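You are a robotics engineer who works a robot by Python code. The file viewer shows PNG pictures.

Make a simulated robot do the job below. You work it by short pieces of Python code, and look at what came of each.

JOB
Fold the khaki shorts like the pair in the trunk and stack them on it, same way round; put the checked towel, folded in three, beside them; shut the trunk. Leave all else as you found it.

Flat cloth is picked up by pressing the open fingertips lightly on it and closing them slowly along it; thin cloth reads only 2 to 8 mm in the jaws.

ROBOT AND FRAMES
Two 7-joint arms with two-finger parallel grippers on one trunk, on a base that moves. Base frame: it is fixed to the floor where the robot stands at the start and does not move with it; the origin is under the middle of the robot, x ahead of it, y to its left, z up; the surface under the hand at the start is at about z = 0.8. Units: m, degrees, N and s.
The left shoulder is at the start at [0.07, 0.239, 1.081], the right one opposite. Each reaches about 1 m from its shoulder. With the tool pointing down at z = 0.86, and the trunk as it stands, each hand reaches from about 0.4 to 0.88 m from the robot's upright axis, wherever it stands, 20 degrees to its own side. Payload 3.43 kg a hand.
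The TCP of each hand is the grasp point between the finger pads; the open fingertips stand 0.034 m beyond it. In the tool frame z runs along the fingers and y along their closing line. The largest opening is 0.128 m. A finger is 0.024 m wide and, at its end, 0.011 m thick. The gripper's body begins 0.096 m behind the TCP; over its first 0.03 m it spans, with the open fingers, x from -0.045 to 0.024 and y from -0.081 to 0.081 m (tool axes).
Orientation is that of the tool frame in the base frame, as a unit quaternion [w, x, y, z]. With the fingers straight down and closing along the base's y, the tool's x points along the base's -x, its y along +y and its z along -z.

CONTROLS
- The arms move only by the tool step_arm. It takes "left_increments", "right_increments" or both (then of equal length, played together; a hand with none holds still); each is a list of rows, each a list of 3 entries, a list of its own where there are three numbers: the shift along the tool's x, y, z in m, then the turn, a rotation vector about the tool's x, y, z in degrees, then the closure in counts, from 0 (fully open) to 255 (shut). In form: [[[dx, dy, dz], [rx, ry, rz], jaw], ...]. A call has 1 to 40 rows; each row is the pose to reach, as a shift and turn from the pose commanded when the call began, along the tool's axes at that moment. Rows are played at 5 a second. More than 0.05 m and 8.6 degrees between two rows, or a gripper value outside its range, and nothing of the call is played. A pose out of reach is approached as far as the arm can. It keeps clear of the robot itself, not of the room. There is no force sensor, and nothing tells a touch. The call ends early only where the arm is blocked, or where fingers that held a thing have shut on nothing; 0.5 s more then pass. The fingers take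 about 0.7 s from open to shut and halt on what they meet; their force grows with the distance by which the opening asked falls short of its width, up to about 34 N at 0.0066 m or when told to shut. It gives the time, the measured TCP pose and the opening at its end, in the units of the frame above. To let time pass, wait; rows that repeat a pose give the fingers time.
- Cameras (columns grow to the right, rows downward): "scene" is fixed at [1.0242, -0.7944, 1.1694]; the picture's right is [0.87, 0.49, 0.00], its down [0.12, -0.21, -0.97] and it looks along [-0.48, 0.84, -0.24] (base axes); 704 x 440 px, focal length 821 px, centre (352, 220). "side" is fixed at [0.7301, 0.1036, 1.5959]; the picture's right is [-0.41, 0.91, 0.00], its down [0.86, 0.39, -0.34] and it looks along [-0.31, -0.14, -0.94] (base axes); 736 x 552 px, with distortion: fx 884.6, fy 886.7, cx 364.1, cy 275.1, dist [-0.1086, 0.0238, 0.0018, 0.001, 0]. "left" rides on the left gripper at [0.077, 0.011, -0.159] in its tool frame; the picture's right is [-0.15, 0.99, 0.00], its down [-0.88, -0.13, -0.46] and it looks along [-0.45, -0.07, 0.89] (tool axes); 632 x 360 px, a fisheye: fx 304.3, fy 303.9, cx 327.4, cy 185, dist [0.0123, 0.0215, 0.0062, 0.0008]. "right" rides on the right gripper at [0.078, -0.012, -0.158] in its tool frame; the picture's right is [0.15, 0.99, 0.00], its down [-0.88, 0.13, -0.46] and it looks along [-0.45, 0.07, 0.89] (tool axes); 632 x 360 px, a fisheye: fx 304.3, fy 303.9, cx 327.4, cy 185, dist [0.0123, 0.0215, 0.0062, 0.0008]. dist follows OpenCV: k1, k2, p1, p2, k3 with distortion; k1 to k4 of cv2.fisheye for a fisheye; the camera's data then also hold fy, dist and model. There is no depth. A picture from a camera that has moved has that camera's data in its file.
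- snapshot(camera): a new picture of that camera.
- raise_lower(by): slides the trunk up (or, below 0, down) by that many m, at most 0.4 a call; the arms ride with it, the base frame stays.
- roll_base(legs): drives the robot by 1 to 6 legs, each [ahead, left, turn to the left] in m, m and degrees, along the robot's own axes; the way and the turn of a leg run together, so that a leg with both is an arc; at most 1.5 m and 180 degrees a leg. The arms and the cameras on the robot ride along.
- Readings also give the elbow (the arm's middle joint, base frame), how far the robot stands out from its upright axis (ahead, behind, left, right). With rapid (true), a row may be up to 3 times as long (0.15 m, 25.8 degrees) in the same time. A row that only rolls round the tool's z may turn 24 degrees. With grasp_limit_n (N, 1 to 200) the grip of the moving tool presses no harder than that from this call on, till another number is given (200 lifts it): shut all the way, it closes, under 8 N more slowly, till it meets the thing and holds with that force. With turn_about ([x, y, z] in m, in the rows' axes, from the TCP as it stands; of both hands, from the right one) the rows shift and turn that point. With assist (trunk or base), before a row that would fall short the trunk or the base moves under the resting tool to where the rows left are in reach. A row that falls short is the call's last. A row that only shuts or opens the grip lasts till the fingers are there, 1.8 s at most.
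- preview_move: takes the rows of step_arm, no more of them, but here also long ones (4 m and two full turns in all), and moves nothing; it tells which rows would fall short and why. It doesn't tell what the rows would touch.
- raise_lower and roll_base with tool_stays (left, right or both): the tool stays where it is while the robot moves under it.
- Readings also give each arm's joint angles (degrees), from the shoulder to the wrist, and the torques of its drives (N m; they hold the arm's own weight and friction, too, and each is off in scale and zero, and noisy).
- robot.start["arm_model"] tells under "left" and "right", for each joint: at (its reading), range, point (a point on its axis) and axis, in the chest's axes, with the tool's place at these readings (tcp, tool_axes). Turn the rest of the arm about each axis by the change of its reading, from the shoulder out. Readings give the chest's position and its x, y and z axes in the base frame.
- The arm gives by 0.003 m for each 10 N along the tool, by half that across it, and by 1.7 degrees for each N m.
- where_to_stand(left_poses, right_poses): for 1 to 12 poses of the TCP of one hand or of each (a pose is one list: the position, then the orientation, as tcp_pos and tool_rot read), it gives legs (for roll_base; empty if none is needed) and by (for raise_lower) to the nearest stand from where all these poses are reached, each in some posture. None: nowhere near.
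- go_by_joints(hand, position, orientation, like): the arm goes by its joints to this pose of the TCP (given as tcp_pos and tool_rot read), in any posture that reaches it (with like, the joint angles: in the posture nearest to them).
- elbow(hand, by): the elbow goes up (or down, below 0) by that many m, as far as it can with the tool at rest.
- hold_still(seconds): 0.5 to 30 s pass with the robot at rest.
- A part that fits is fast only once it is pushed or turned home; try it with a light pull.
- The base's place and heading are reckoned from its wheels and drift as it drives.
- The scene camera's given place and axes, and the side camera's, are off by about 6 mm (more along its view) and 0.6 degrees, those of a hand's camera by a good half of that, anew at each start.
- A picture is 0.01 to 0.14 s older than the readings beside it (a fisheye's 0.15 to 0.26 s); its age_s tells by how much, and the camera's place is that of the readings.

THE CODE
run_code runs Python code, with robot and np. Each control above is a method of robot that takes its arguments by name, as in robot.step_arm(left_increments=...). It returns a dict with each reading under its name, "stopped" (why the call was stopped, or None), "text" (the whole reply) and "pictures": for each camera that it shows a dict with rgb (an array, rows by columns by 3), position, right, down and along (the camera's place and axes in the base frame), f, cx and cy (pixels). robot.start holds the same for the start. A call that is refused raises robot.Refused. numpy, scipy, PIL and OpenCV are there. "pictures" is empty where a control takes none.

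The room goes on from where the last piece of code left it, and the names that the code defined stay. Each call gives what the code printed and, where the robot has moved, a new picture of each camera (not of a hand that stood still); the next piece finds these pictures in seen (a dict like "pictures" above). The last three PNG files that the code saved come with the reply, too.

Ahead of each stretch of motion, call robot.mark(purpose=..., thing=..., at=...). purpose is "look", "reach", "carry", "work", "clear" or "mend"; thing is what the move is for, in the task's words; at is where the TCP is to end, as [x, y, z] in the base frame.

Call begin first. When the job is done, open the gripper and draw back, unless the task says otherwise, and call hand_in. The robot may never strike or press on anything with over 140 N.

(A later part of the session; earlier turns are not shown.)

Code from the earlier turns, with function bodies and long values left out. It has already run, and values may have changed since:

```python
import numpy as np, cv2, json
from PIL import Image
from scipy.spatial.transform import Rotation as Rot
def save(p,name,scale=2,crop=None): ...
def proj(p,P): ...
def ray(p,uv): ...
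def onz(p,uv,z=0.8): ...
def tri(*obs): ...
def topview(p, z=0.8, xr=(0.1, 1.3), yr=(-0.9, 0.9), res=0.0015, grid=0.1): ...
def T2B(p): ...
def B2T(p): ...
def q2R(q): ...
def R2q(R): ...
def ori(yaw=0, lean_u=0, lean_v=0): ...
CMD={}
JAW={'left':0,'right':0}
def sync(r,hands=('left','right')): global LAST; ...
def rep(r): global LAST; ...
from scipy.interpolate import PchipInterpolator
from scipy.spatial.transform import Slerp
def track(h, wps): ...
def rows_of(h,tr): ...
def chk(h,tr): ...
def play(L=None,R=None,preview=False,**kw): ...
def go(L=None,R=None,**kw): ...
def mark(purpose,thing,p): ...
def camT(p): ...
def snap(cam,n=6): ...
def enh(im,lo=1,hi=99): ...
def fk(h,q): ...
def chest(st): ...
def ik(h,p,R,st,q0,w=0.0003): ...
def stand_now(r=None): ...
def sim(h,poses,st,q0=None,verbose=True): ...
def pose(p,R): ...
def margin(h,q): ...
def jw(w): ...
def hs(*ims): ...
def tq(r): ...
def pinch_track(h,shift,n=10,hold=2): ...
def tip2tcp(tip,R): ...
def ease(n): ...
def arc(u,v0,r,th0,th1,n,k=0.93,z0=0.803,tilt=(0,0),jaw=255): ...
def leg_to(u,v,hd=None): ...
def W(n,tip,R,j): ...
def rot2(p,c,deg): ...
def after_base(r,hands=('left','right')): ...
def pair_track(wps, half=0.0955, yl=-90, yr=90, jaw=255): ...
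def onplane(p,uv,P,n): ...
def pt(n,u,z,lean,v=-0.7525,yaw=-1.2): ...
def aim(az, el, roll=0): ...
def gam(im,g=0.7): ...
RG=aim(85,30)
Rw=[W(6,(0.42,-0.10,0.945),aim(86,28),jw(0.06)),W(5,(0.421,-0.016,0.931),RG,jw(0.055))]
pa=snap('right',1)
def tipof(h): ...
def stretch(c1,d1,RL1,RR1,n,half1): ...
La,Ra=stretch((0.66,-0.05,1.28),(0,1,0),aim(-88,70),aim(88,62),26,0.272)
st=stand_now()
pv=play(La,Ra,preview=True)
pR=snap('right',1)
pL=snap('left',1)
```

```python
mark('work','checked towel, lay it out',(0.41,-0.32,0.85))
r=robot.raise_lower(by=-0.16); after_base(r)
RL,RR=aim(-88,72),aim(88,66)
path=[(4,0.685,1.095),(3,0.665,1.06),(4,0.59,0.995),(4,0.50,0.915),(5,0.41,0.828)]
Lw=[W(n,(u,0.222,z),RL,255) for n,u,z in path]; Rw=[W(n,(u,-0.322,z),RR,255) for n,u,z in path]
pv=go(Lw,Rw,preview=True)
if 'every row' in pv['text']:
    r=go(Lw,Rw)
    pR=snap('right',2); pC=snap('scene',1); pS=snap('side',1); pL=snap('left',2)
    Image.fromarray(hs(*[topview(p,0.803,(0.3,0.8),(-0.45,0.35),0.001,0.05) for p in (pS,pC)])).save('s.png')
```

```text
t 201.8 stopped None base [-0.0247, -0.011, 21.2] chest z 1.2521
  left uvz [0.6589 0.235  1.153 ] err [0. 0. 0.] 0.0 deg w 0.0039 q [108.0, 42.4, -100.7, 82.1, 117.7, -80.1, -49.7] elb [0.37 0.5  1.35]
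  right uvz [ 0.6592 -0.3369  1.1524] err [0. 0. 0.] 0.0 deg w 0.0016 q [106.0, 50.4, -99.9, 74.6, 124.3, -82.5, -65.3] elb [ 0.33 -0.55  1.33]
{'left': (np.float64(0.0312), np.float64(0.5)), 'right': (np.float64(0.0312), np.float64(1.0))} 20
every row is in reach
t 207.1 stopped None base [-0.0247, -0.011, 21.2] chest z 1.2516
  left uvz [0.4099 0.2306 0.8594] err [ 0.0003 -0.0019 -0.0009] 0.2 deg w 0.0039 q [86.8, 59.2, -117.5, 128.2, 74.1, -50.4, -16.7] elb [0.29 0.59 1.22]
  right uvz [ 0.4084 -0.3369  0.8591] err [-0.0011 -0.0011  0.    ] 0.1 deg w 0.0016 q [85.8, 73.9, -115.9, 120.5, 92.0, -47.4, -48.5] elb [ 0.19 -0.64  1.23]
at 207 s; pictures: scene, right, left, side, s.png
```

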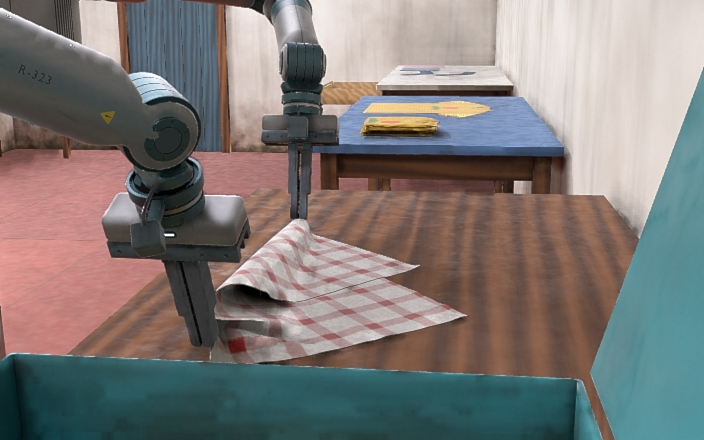

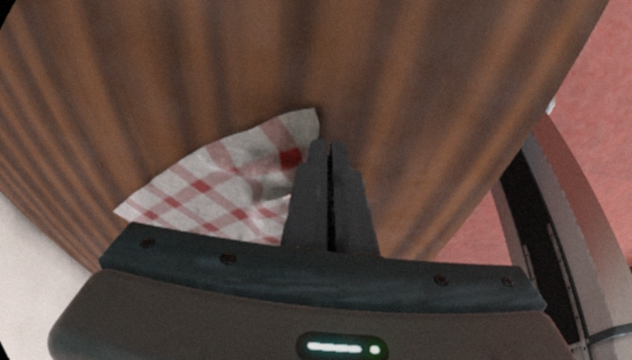

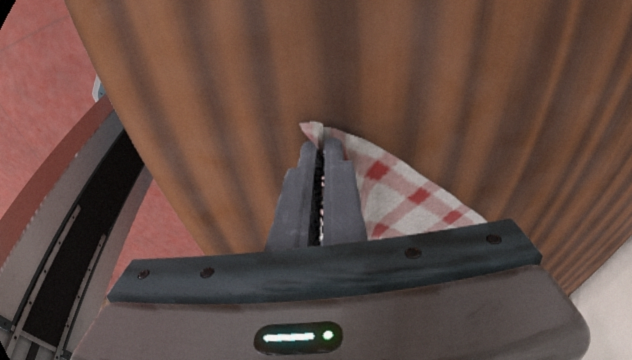

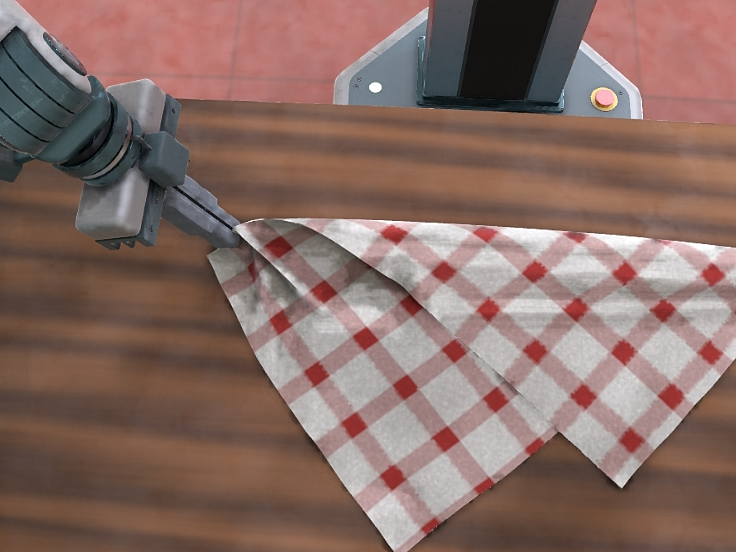

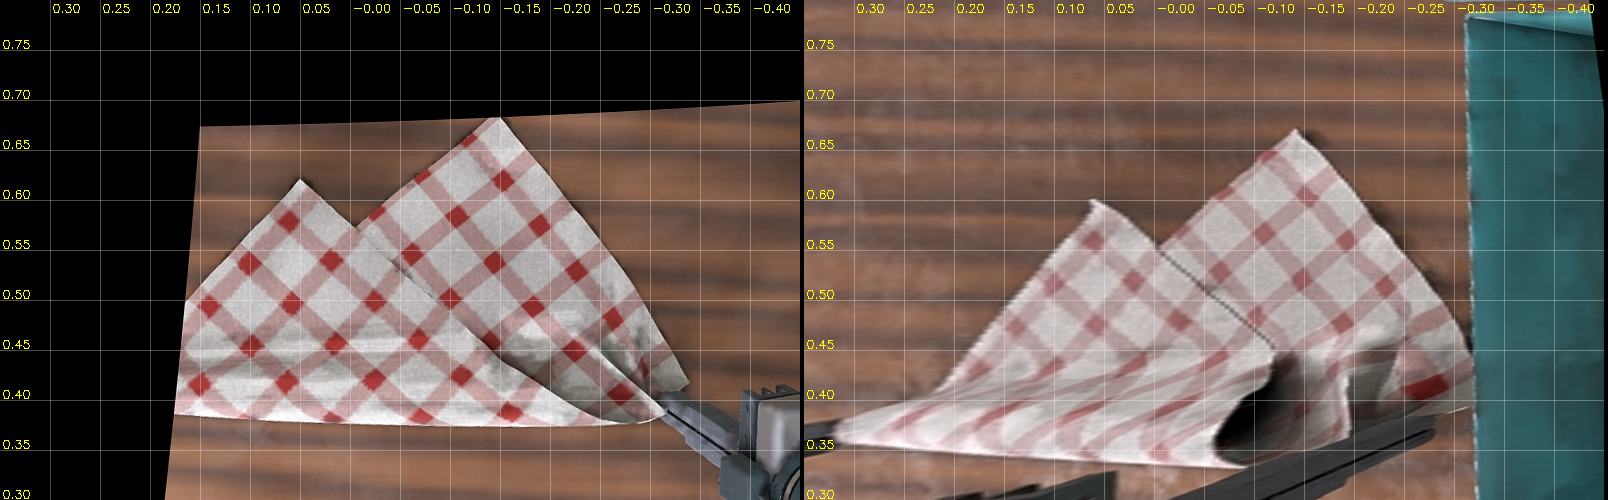

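```python
Rw=[W(3,(0.41,-0.322,0.828),RR,jw(0.03)),W(4,(0.42,-0.335,0.885),aim(85,72),jw(0.05)),W(14,(0.578,0.036,0.885),ori(13),jw(0.058))]
pv=go(R=Rw,preview=True)
if 'every row' in pv['text']:
    mark('reach','checked towel, second corner',(0.58,0.038,0.835))
    r=go(R=Rw)
    pR=snap('right',4); pS=snap('side',1)
    Image.fromarray(topview(pR,0.802,(0.48,0.70),(-0.09,0.17),0.0003,0.02)).save('s.png')
```

```text
{'right': (np.float64(0.0521), np.float64(5.3))} 21
every row is in reach
Traceback (most recent call last):
  File "code55", line 6, in <module>
    r=go(R=Rw)
  File "code4", line 67, in go
    return play(track('left',L) if L else None,track('right',R) if R else None,**kw)
  File "code4", line 60, in play
    r=robot.step_arm(**{h+'_increments':rows_of(h,t[i:i+40]) for h,t in trs.items()},**kw)
Refused: row 21 steps farther than a row can; nothing moved
at 207 s; pictures: scene, side
```

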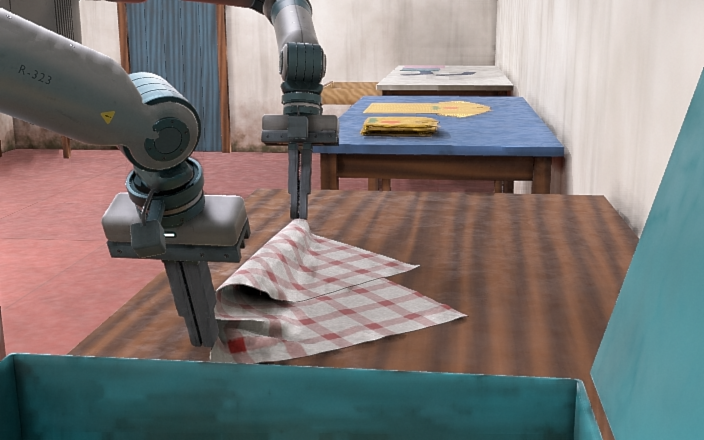

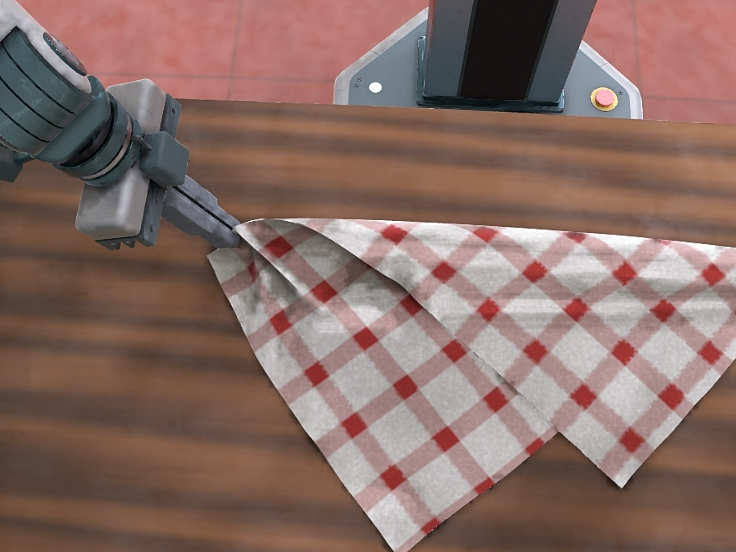

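```python
from scipy.interpolate import CubicHermiteSpline
def track(h,wps):
    ts=[0];ps=[CMD[h][0]];Rs=[CMD[h][1]];js=[JAW[h]]
    for n,p,R,j in wps:
        ts.append(ts[-1]+n); ps.append(ps[-1] if p is None else np.array(p,float)); Rs.append(Rs[-1] if R is None else R); js.append(js[-1] if j is None else j)
    t=np.arange(1,ts[-1]+1); ps=np.array(ps)
    if len(ts)==2:
        s=ease(ts[-1]); tt=s*ts[-1]; P=ps[0]+s[:,None]*(ps[1]-ps[0])
    else:
        tt=t; d=PchipInterpolator(ts,ps).derivative()(ts)
        d[0]=0.5*(ps[1]-ps[0])/(ts[1]-ts[0]); d[-1]=0.4*(ps[-1]-ps[-2])/(ts[-1]-ts[-2])
        P=CubicHermiteSpline(ts,ps,d)(t)
    RR_=Slerp(ts,Rot.from_matrix(np.array(Rs)))(np.clip(tt,0,ts[-1])).as_matrix()
    J=np.interp(t,ts,js)
    return [(P[i],RR_[i],J[i]) for i in range(len(t))]
pv=go(R=Rw,preview=True)
if 'every row' in pv['text']:
    mark('reach','checked towel, second corner',(0.58,0.038,0.835))
    r=go(R=Rw)
    pR=snap('right',4); pS=snap('side',1)
    Image.fromarray(topview(pR,0.802,(0.48,0.70),(-0.09,0.17),0.0003,0.02)).save('s.png')
```

```text
{'right': (np.float64(0.0411), np.float64(5.3))} 21
every row is in reach
t 213.9 stopped None base [-0.0247, -0.011, 21.2] chest z 1.2501
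  left uvz [0.4099 0.2322 0.8594] err [ 0.0003 -0.0003 -0.0009] 0.2 deg w 0.0035 q [87.1, 59.3, -117.4, 128.6, 74.1, -50.7, -16.5] elb [0.29 0.59 1.22]
  right uvz [0.5764 0.0343 0.9181] err [-0.0016 -0.0017 -0.0009] 0.2 deg w 0.0593 q [90.2, 8.9, -105.1, 86.9, 91.0, -74.9, 64.3] elb [ 0.47 -0.28  1.24]
at 214 s; pictures: scene, right, side, s.png
```

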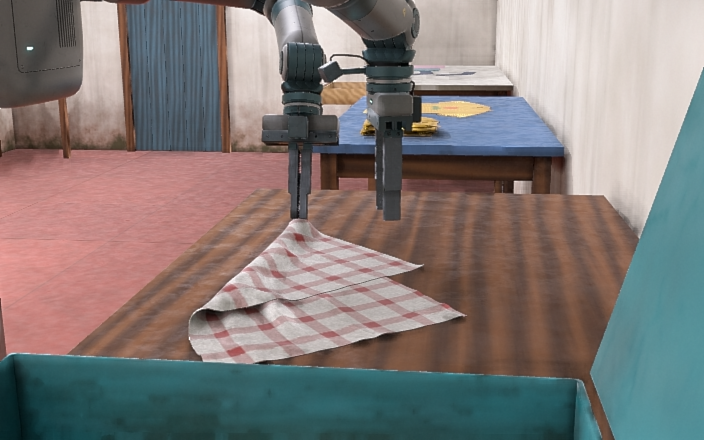

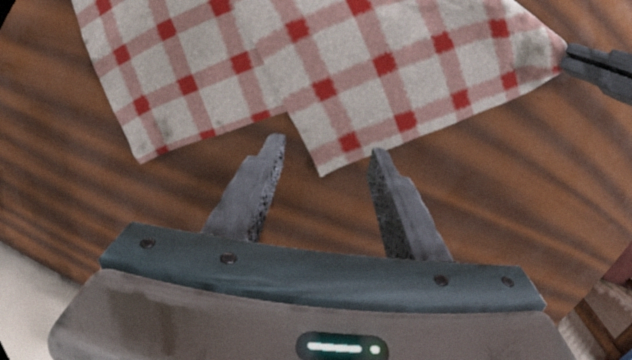

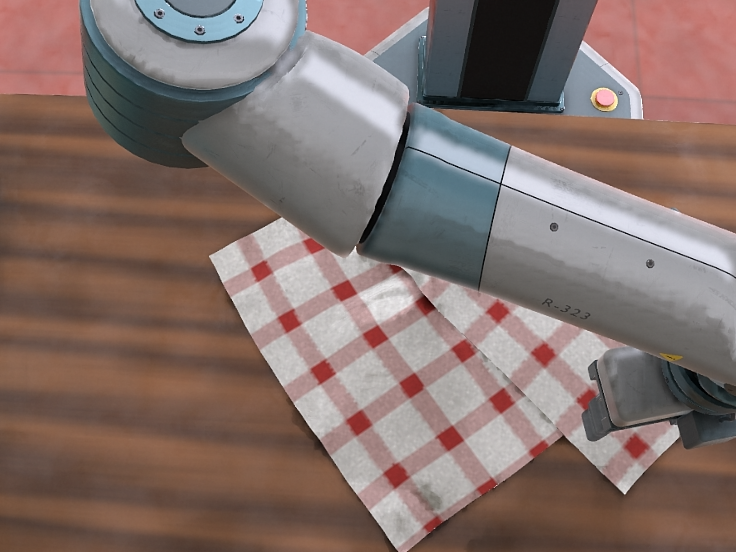

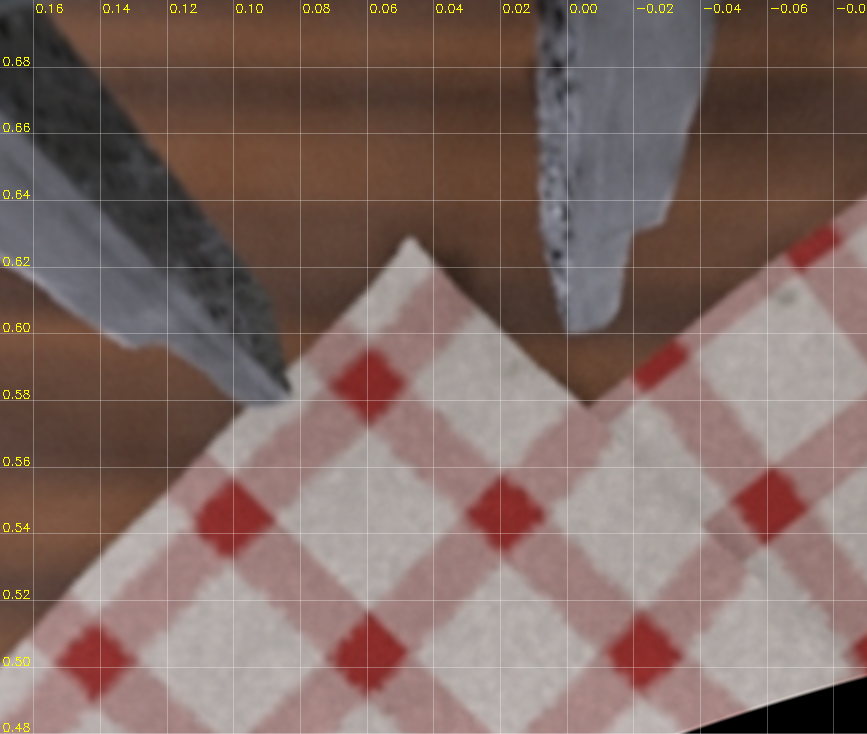

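```python
r=go(R=[(7,(0.585,0.0475,0.8315),ori(9),jw(0.058))]); tq(r)
pa=snap('right',1)
mark('work','checked towel, pinch the second corner',(0.585,0.0475,0.834))
r=play(R=pinch_track('right',(0,0,0),n=12))
pb=snap('right',1)
save(hs(pa['rgb'][30:260,200:460],pb['rgb'][30:260,200:460]),'l.png',3)
```

```text
t 216.1 stopped None base [-0.0247, -0.011, 21.2] chest z 1.2521
  left uvz [0.4095 0.232  0.8593] err [-0.0001 -0.0005 -0.001 ] 0.2 deg w 0.0035 q [86.8, 59.2, -117.5, 128.3, 74.0, -50.5, -16.6] elb [0.29 0.59 1.22]
  right uvz [0.5835 0.0462 0.835 ] err [-0.0015 -0.0013  0.0035] 0.4 deg w 0.0566 q [82.9, 5.3, -108.2, 78.6, 86.4, -70.3, 65.6] elb [ 0.47 -0.25  1.19]
   tq [18.57, 0.63, 7.1, 2.69, 0.11, 0.22, -0.13] [22.19, 0.02, 4.85, -2.51, -0.1, 0.51, -0.31]
clock: 221.2
left_tcp_pos: [0.2961, 0.3667, 0.8593]
left_tool_rot: [0.135, 0.539, 0.827, -0.085]
left_width: 0.0039
left_joint angles: [86.7, 59.4, -117.4, 128.5, 73.7, -50.1, -16.6]
left_joint torques: [18.74, 1.9, 6.49, 2.87, 0.21, -0.19, -0.08]
left_elbow: [0.049, 0.656, 1.223]
right_tcp_pos: [0.5244, 0.2601, 0.8354]
right_tool_rot: [-0.005, -0.266, 0.964, 0.001]
right_width: 0.0055
right_joint angles: [82.8, 5.4, -107.8, 78.7, 86.6, -70.5, 65.6]
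right_joint torques: [28.32, 1.76, 7.13, -2.93, -0.29, -0.42, -0.3]
right_elbow: [0.527, -0.061, 1.188]
right joints allow a turn about the tool's z of: [110.0, -230.0]
trunk travel left (down, up): [-0.733, 0.207]
robot x, y, heading: [-0.0247, -0.011, 21.2]
stands out: [0.66, 0.3, 0.67, 0.32]
chest position: [-0.0205, -0.0067, 1.2518]
chest axes: [[0.9309, 0.3652, -0.0042], [-0.3652, 0.9309, -0.0015], [0.0034, 0.003, 1.0]]
stopped in row 11 (right hand): the held thing left the tool; the commanded pose is now the measured one
t 221.2 stopped stopped in row 11 (right hand): the held thing left the tool; the commanded pose is now the measured one base [-0.0247, -0.011, 21.2] chest z 1.2518
  left uvz [0.4107 0.2312 0.8593] err [ 0.0011 -0.0013 -0.001 ] 0.5 deg w 0.0039 q [86.7, 59.4, -117.4, 128.5, 73.7, -50.1, -16.6] elb [0.29 0.59 1.22]
  right uvz [0.5834 0.0478 0.8354] err [-0.0016  0.0003  0.0039] 0.6 deg w 0.0055 q [82.8, 5.4, -107.8, 78.7, 86.6, -70.5, 65.6] elb [ 0.47 -0.25  1.19]
at 221 s; pictures: scene, right, side, l.png
```

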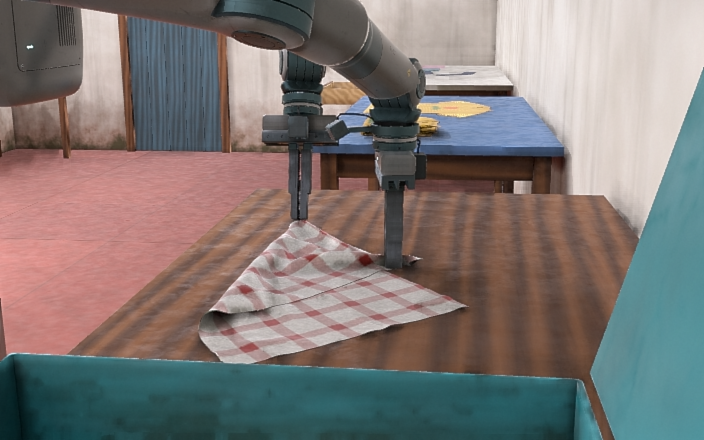

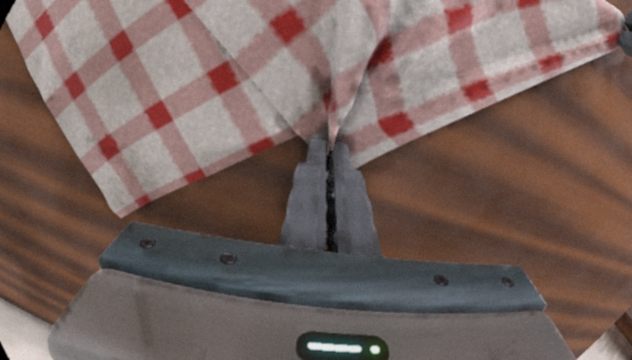

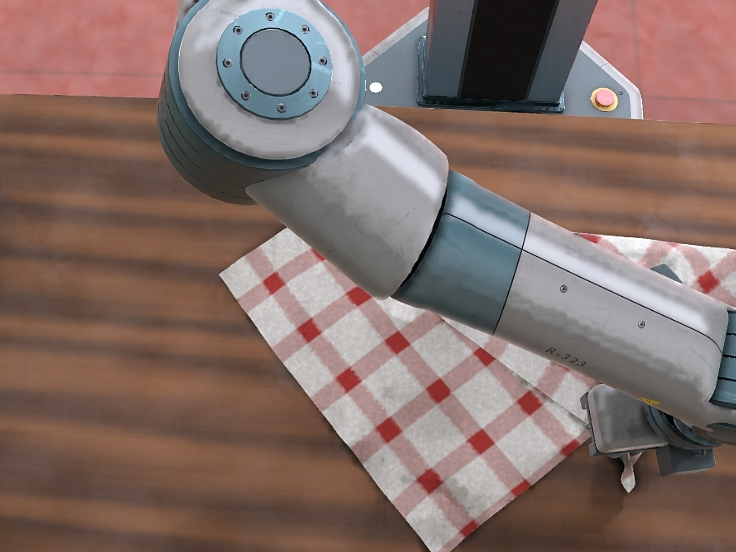

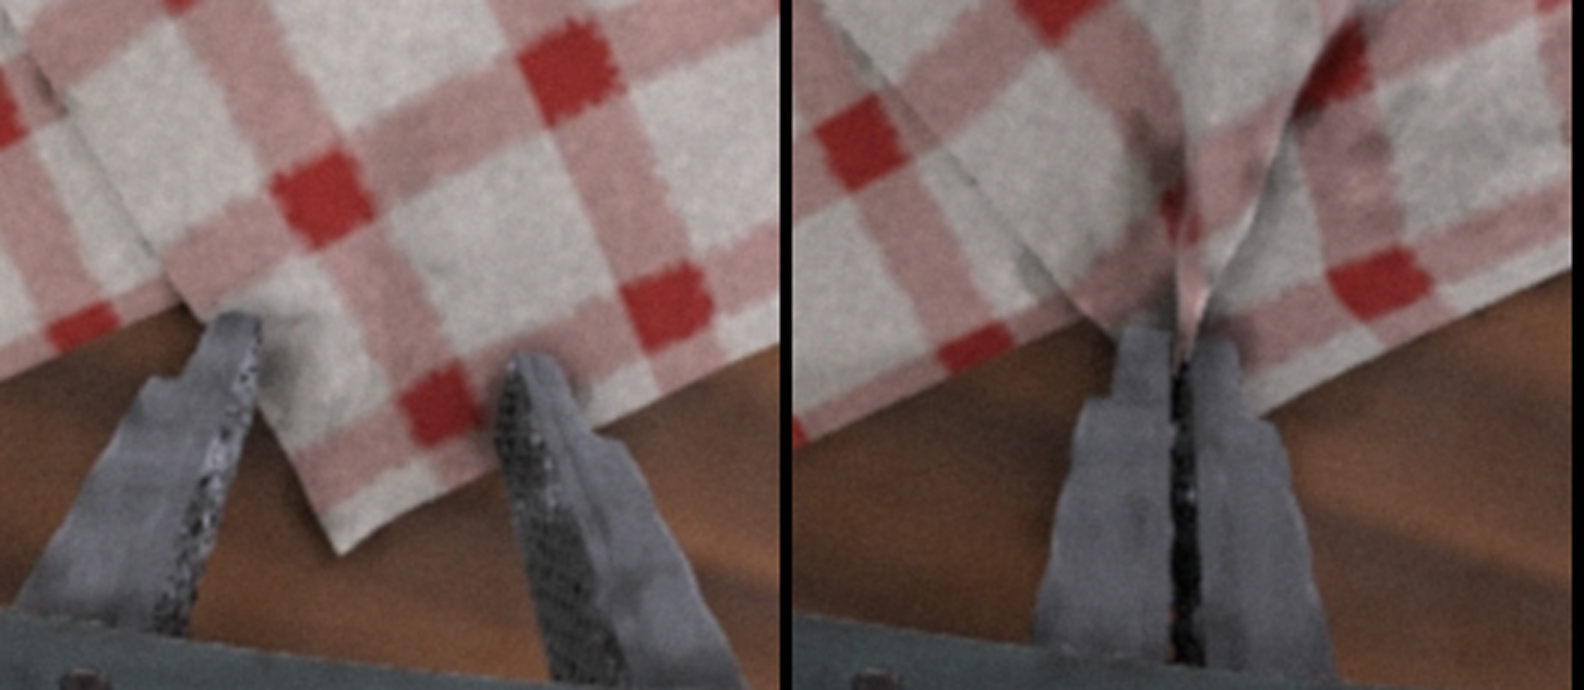

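```python
JAW['right']=240
r=go(R=[(3,None,None,255)])
def hang(n,c,az,lean,half=0.1225,yl=-135,yr=-36,jaw=255):
    # az: turn of the pair from 'along v' ; lean: fingers toward +u
    Z=Rot.from_euler('z',az,degrees=True).as_matrix(); c=np.array(c,float)
    RL=ori(yl+az,lean); RR=ori(yr+az,lean)
    return W(n,c+Z@[0,half,0],RL,jaw),W(n,c-Z@[0,half,0],RR,jaw)
def both(*hs_): return [h[0] for h in hs_],[h[1] for h in hs_]
print(tipof('left'),tipof('right'))
Lw,Rw=both(hang(8,(0.50,0.125,0.90),42,0,half=0.122))
mark('work','checked towel, lift by its short edge',Rw[-1][1])
pv=go(Lw,Rw,preview=True)
if 'every row' in pv['text']: r=go(Lw,Rw)
```

```text
t 222.2 stopped None base [-0.0247, -0.011, 21.2] chest z 1.252
  left uvz [0.4108 0.2311 0.8597] err [ 0.0011 -0.0014 -0.0006] 0.6 deg w 0.0039 q [86.7, 59.3, -117.4, 128.5, 73.7, -50.1, -16.6] elb [0.29 0.59 1.22]
  right uvz [0.5834 0.0478 0.8353] err [ 0.      0.     -0.0001] 0.2 deg w 0.0023 q [82.6, 5.5, -107.6, 78.6, 86.7, -70.4, 65.3] elb [ 0.47 -0.25  1.19]
[0.41  0.222 0.828] [0.5831 0.0479 0.8014]
{'left': (np.float64(0.0117), np.float64(2.9)), 'right': (np.float64(0.0154), np.float64(0.5))} 8
every row is in reach
t 224.3 stopped None base [-0.0247, -0.011, 21.2] chest z 1.2553
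  left uvz [0.4197 0.2151 0.9334] err [ 0.0013 -0.0006 -0.0006] 0.4 deg w 0.0039 q [97.3, 46.9, -115.3, 132.2, 79.5, -71.7, -6.7] elb [0.36 0.53 1.28]
  right uvz [0.5817 0.034  0.9329] err [ 0.0001 -0.0003 -0.0011] 0.1 deg w 0.0023 q [90.3, 9.0, -103.6, 86.2, 91.1, -76.4, 70.6] elb [ 0.47 -0.28  1.25]
at 224 s; pictures: scene, right, left, side
```

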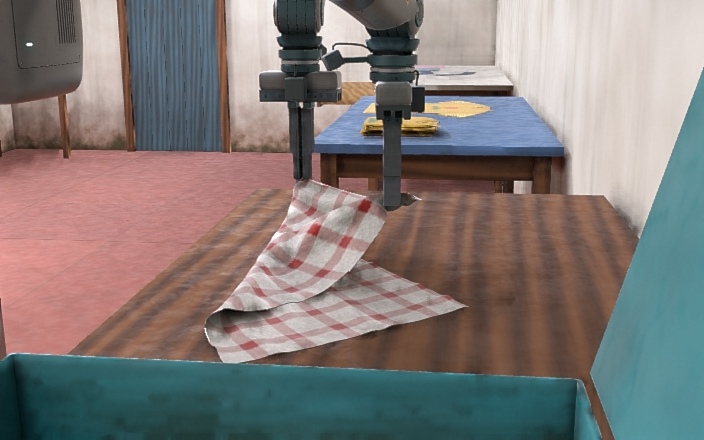

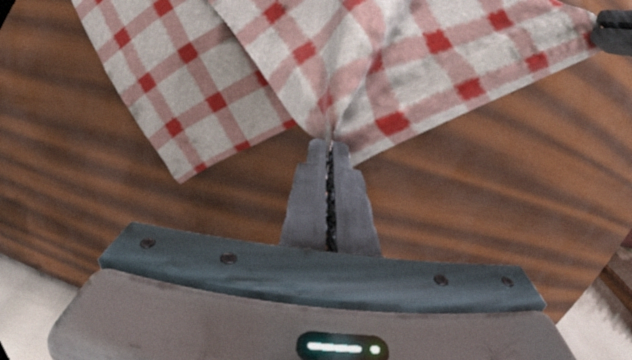

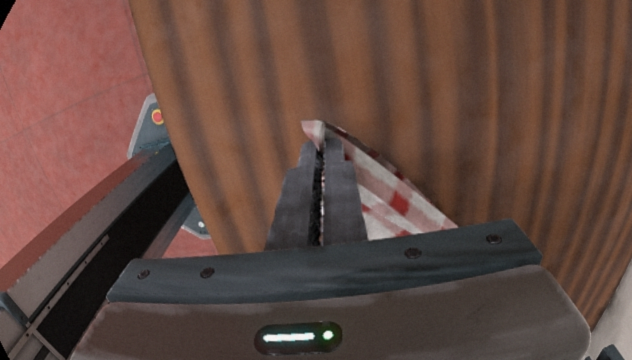

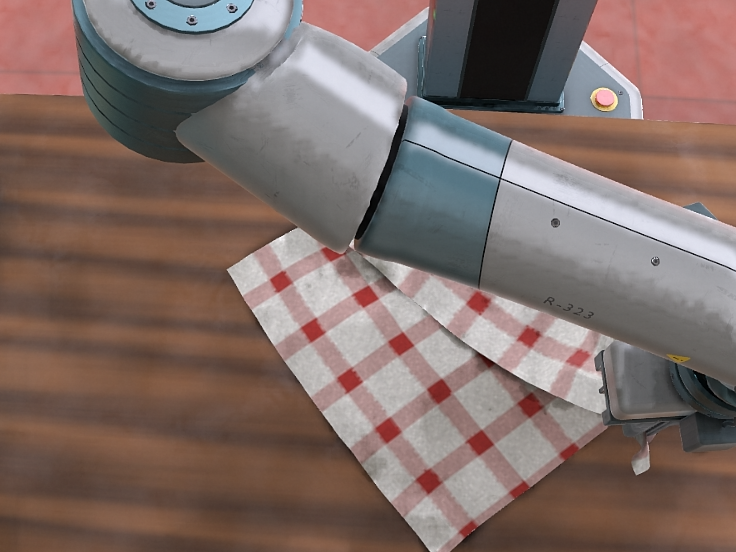

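```python
Lw,Rw=both(hang(7,(0.53,0.085,1.04),28,3),hang(7,(0.60,0.045,1.21),12,12),hang(9,(0.72,0.03,1.345),0,24))
st=stand_now(); sim('left',[(w[1],w[2]) for w in Lw],st); sim('right',[(w[1],w[2]) for w in Rw],st)
pv=go(Lw,Rw,preview=True)
if 'every row' in pv['text']:
    mark('work','checked towel, lift by its short edge',Rw[-1][1])
    r=go(Lw,Rw)
    pR=snap('right',1); pC=snap('scene',1); pS=snap('side',1); pL=snap('left',1)
```

```text
left [0.471 0.193 1.074] err 0.000 [ 109.   44. -106.  125.   98.  -80.  -28.] elb [0.36 0.51 1.36] wr [0.46 0.19 1.31]
left [0.567 0.165 1.243] err 0.000 [119.  36. -97. 104. 105. -90. -55.] elb [0.37 0.46 1.43] wr [0.52 0.16 1.47]
left [0.706 0.152 1.376] err 0.000 [124.  24. -96.  71.  99. -91. -87.] elb [0.39 0.38 1.48] wr [0.61 0.15 1.59]
right [ 0.586 -0.023  1.074] err 0.000 [102.  17. -99.  93.  98. -83.  83.] elb [ 0.45 -0.34  1.34] wr [ 0.57 -0.02  1.31]
right [ 0.618 -0.075  1.243] err 0.000 [115.  22. -95.  89. 103. -91.  91.] elb [ 0.41 -0.37  1.43] wr [ 0.57 -0.07  1.47]
right [ 0.706 -0.092  1.376] err 0.000 [122.  16. -94.  67.  99. -92.  86.] elb [ 0.4  -0.33  1.48] wr [ 0.61 -0.09  1.59]
{'left': (np.float64(0.0303), np.float64(2.6)), 'right': (np.float64(0.0279), np.float64(2.6))} 23
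every row is in reach
t 229.8 stopped None base [-0.0247, -0.011, 21.2] chest z 1.2526
  left uvz [0.7045 0.1513 1.3774] err [-0.0017 -0.0012  0.0013] 0.4 deg w 0.0023 q [125.1, 23.9, -96.5, 72.1, 100.0, -90.9, -86.9] elb [0.38 0.38 1.48]
  right uvz [ 0.7042 -0.0932  1.3764] err [-0.0019 -0.0007  0.0003] 0.2 deg w 0.0023 q [123.0, 16.9, -92.9, 68.5, 98.0, -92.5, 87.1] elb [ 0.39 -0.34  1.48]
at 231 s; pictures: scene, right, left, side
```

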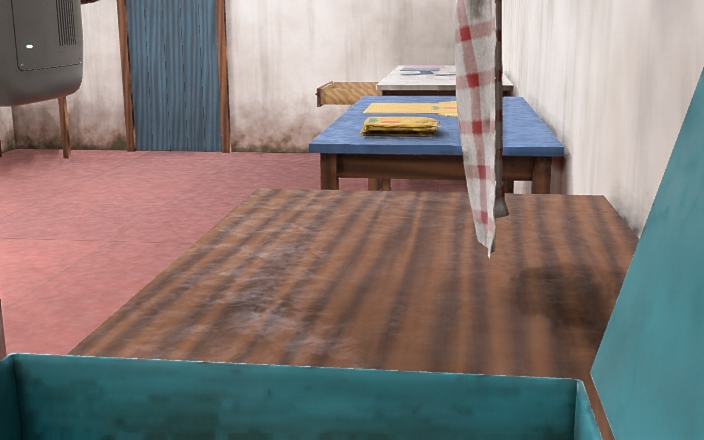

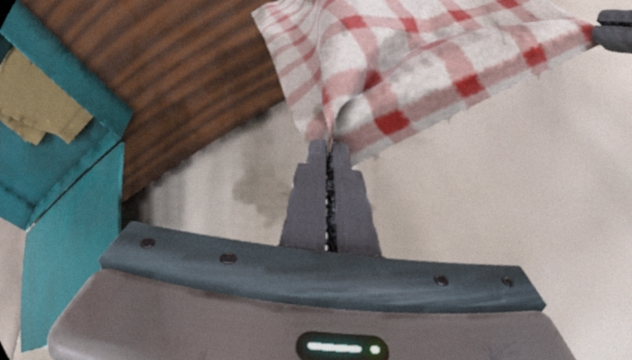

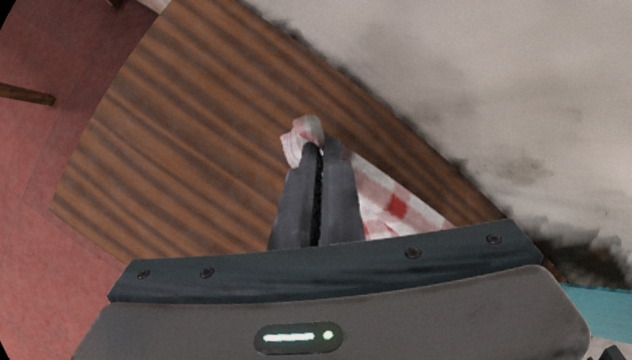

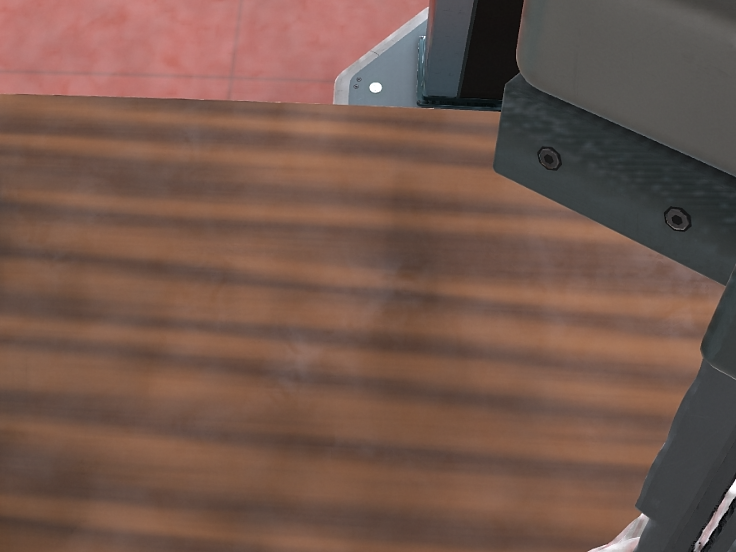

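```python
pR=snap('right',1); pC=snap('scene',1); pL=snap('left',1)
save(pC,'c.png',4,(430,0,560,280)); save(hs(pR['rgb'][0:200,220:420],pL['rgb'][60:260,220:420]),'r.png',4)
print(tri((pC,(490,258)),(pR,(251,14))), onplane(pC,(490,258),(0,-0.13,0),(0,1,0)), onplane(pC,(503,216),(0,0.2,0),(0,1,0)))
```

```text
(array([ 0.7063, -0.1606,  0.8867]), [0.0104, 0.0104]) [ 0.6974 -0.13    0.8752] [0.7285 0.2    0.8488]
at 233 s; pictures: c.png, r.png
```

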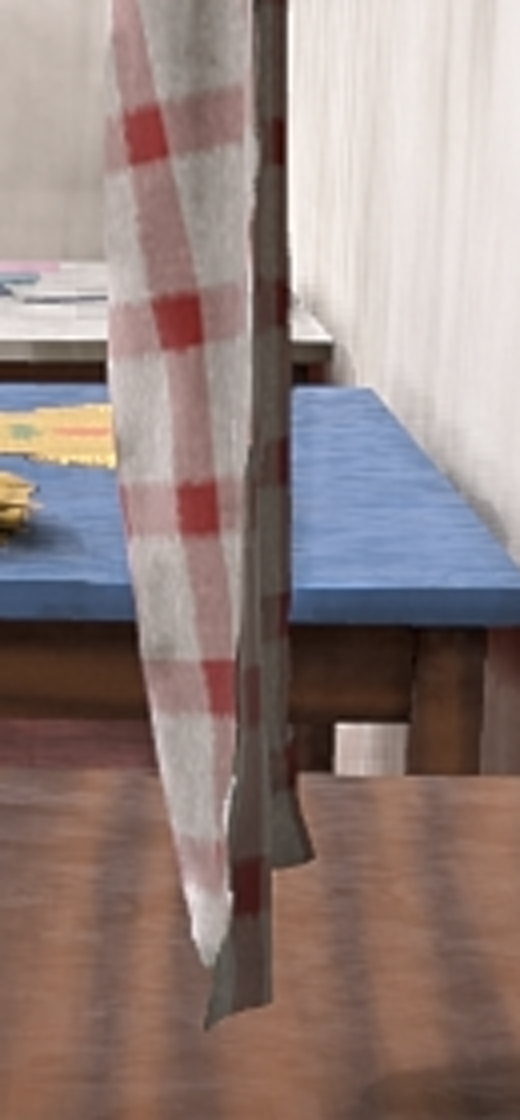

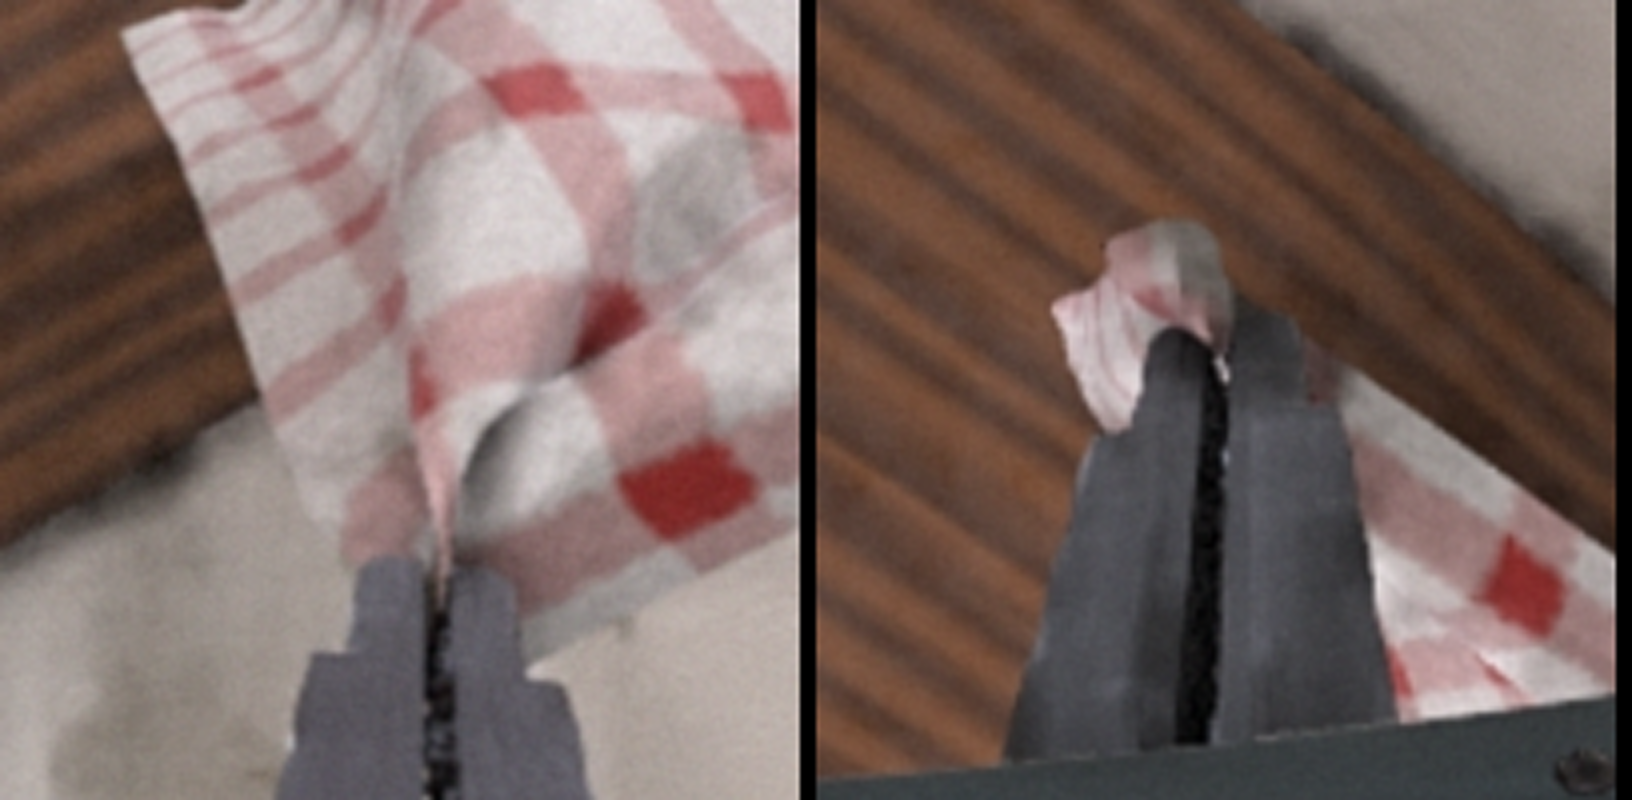

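```python
Lw,Rw=both(hang(5,(0.775,0.03,1.305),0,28),hang(4,(0.745,0.03,1.268),0,28),hang(5,(0.66,0.03,1.198),0,25),hang(6,(0.55,0.03,1.092),0,18),hang(7,(0.43,0.03,0.972),0,8))
st=stand_now(); sim('left',[(w[1],w[2]) for w in Lw],st); sim('right',[(w[1],w[2]) for w in Rw],st)
pv=go(Lw,Rw,preview=True)
if 'every row' in pv['text']:
    mark('work','checked towel, lay it flat',Rw[-1][1])
    r=go(Lw,Rw)
    pR=snap('right',2); pC=snap('scene',1); pS=snap('side',1); pL=snap('left',2)
    Image.fromarray(hs(*[topview(p,0.802,(0.3,0.85),(-0.22,0.28),0.0012,0.05) for p in (pS,pC,pR,pL)])).save('s.png')
```

```text
left [0.759 0.152 1.335] err 0.000 [120.  22. -99.  68.  95. -84. -90.] elb [0.4  0.37 1.45] wr [0.65 0.15 1.54]
left [0.729 0.152 1.298] err 0.000 [ 119.   27. -100.   80.   93.  -82.  -82.] elb [0.4  0.4  1.44] wr [0.62 0.15 1.51]
left [0.646 0.152 1.229] err 0.000 [ 118.   34. -101.  101.   91.  -81.  -67.] elb [0.38 0.45 1.43] wr [0.55 0.15 1.44]
left [0.539 0.152 1.124] err 0.000 [ 114.   38. -104.  121.   88.  -79.  -52.] elb [0.38 0.48 1.39] wr [0.47 0.15 1.35]
left [0.425 0.152 1.006] err 0.000 [ 103.   39. -109.  136.   82.  -76.  -37.] elb [0.39 0.48 1.33] wr [0.39 0.15 1.24]
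right [ 0.759 -0.092  1.335] err 0.000 [118.  14. -95.  63.  93. -85.  84.] elb [ 0.42 -0.32  1.45] wr [ 0.65 -0.09  1.54]
right [ 0.729 -0.092  1.298] err 0.000 [117.  19. -96.  76.  91. -83.  92.] elb [ 0.41 -0.35  1.44] wr [ 0.62 -0.09  1.51]
right [ 0.646 -0.092  1.229] err 0.000 [116.  25. -98.  97.  90. -83. 108.] elb [ 0.4  -0.4   1.42] wr [ 0.55 -0.09  1.44]
right [ 0.539 -0.092  1.124] err 0.000 [ 111.   29. -100.  118.   88.  -81.  124.] elb [ 0.41 -0.42  1.39] wr [ 0.47 -0.09  1.35]
right [ 0.425 -0.092  1.006] err 0.000 [ 101.   28. -105.  132.   83.  -78.  140.] elb [ 0.43 -0.42  1.32] wr [ 0.39 -0.09  1.24]
{'left': (np.float64(0.0281), np.float64(1.4)), 'right': (np.float64(0.0281), np.float64(1.4))} 27
every row is in reach
t 238.4 stopped None base [-0.0247, -0.011, 21.2] chest z 1.2513
  left uvz [0.4255 0.1507 1.0055] err [ 0.0002 -0.0018 -0.0002] 0.6 deg w 0.0023 q [104.7, 38.0, -109.8, 136.9, 81.2, -75.5, -35.5] elb [0.39 0.48 1.33]
  right uvz [ 0.4248 -0.0928  1.0044] err [-0.0005 -0.0003 -0.0013] 0.4 deg w 0.0023 q [102.3, 28.5, -106.3, 133.1, 82.4, -76.8, 140.7] elb [ 0.43 -0.42  1.33]
at 239 s; pictures: scene, right, left, side, s.png
```

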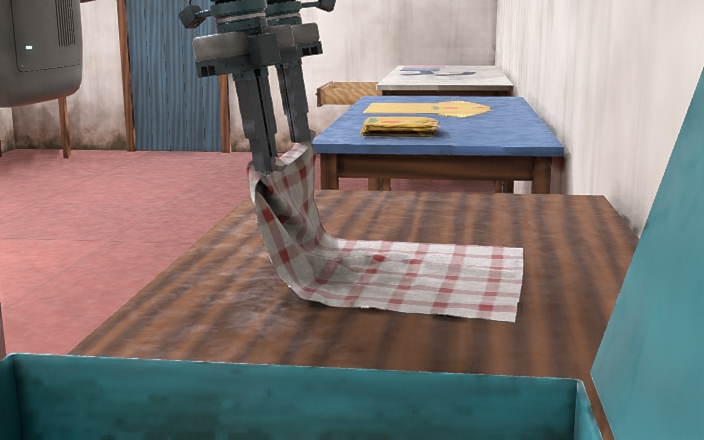

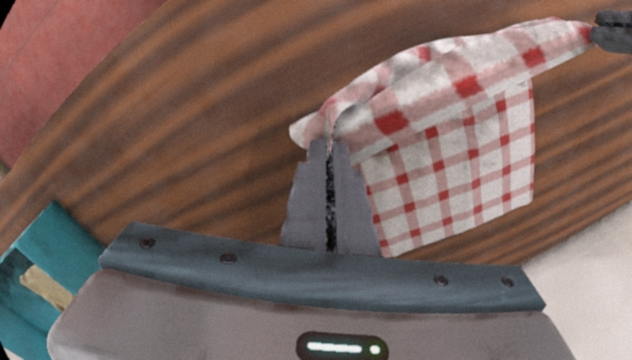

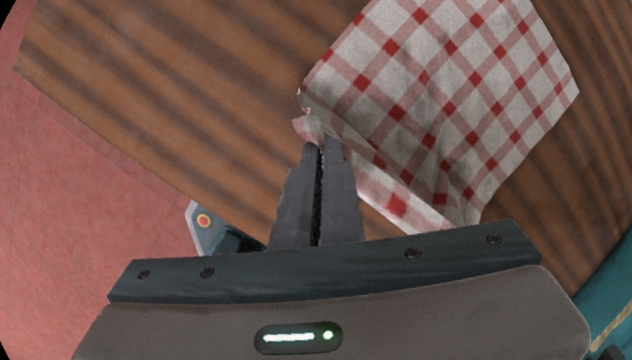

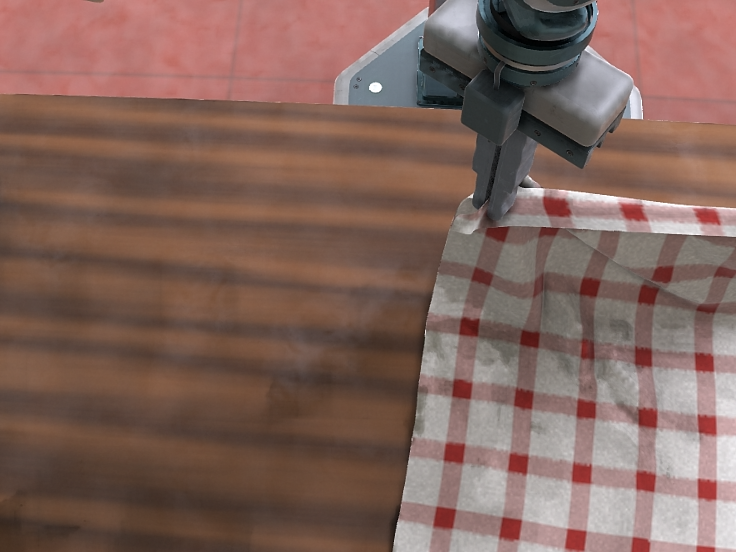

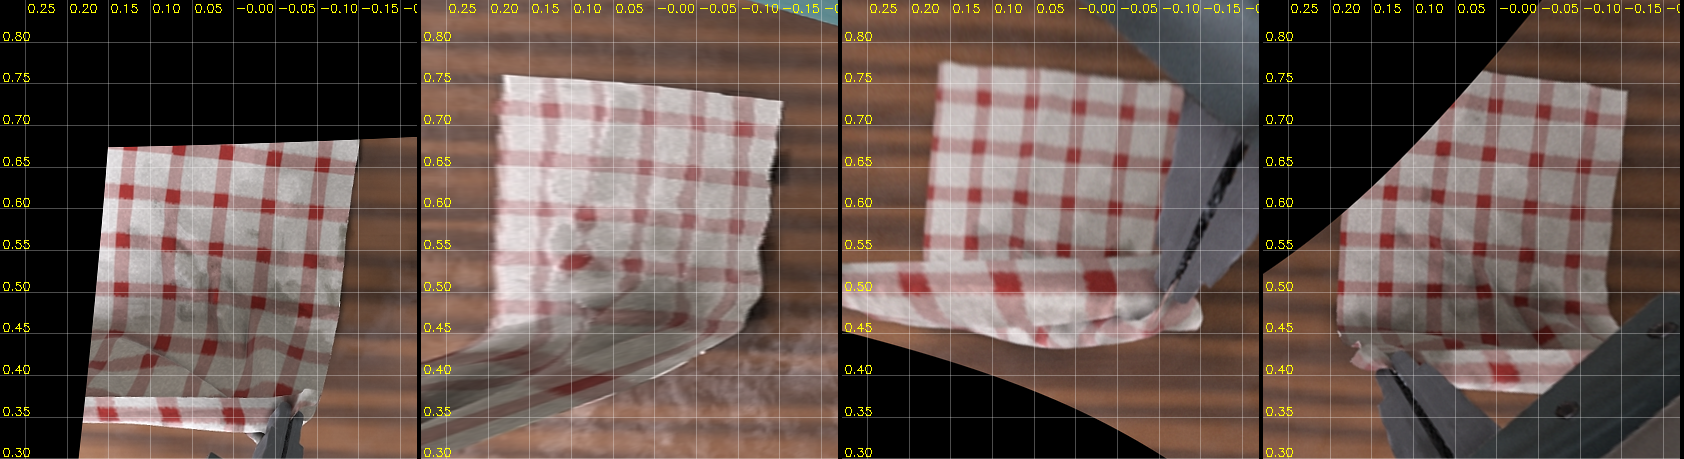

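```python
YL,YR=-139,-39
Lw=[W(4,(0.422,0.178,0.935),ori(YL,2),255),W(3,(0.445,0.176,0.905),ori(YL,0),255),W(4,(0.50,0.171,0.862),ori(YL,0),255),W(4,(0.55,0.167,0.815),ori(YL,0),255)]
Rw=[W(4,(0.392,-0.063,0.918),ori(YR,2),255),W(3,(0.41,-0.064,0.89),ori(YR,0),255),W(4,(0.46,-0.068,0.852),ori(YR,0),255),W(4,(0.504,-0.072,0.813),ori(YR,0),255)]
pv=go(Lw,Rw,preview=True)
if 'every row' in pv['text']:
    mark('work','checked towel, first fold',Rw[-1][1])
    r=go(Lw,Rw)
    pR=snap('right',2); pC=snap('scene',1); pS=snap('side',1); pL=snap('left',2)
    Image.fromarray(hs(*[topview(p,0.803,(0.3,0.85),(-0.22,0.28),0.0012,0.05) for p in (pS,pC,pR,pL)])).save('s.png')
```

```text
{'left': (np.float64(0.0204), np.float64(1.8)), 'right': (np.float64(0.0211), np.float64(1.7))} 15
every row is in reach
t 242.4 stopped None base [-0.0247, -0.011, 21.2] chest z 1.2517
  left uvz [0.5509 0.1656 0.8495] err [ 0.0009 -0.0014  0.0005] 0.4 deg w 0.0023 q [89.1, 33.1, -115.0, 103.2, 82.5, -64.9, -66.7] elb [0.42 0.45 1.23]
  right uvz [ 0.5039 -0.0726  0.8464] err [-0.0001 -0.0006 -0.0006] 0.4 deg w 0.0023 q [86.4, 23.0, -112.3, 107.0, 78.7, -68.2, 125.7] elb [ 0.45 -0.38  1.21]
at 243 s; pictures: scene, right, left, side, s.png
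```

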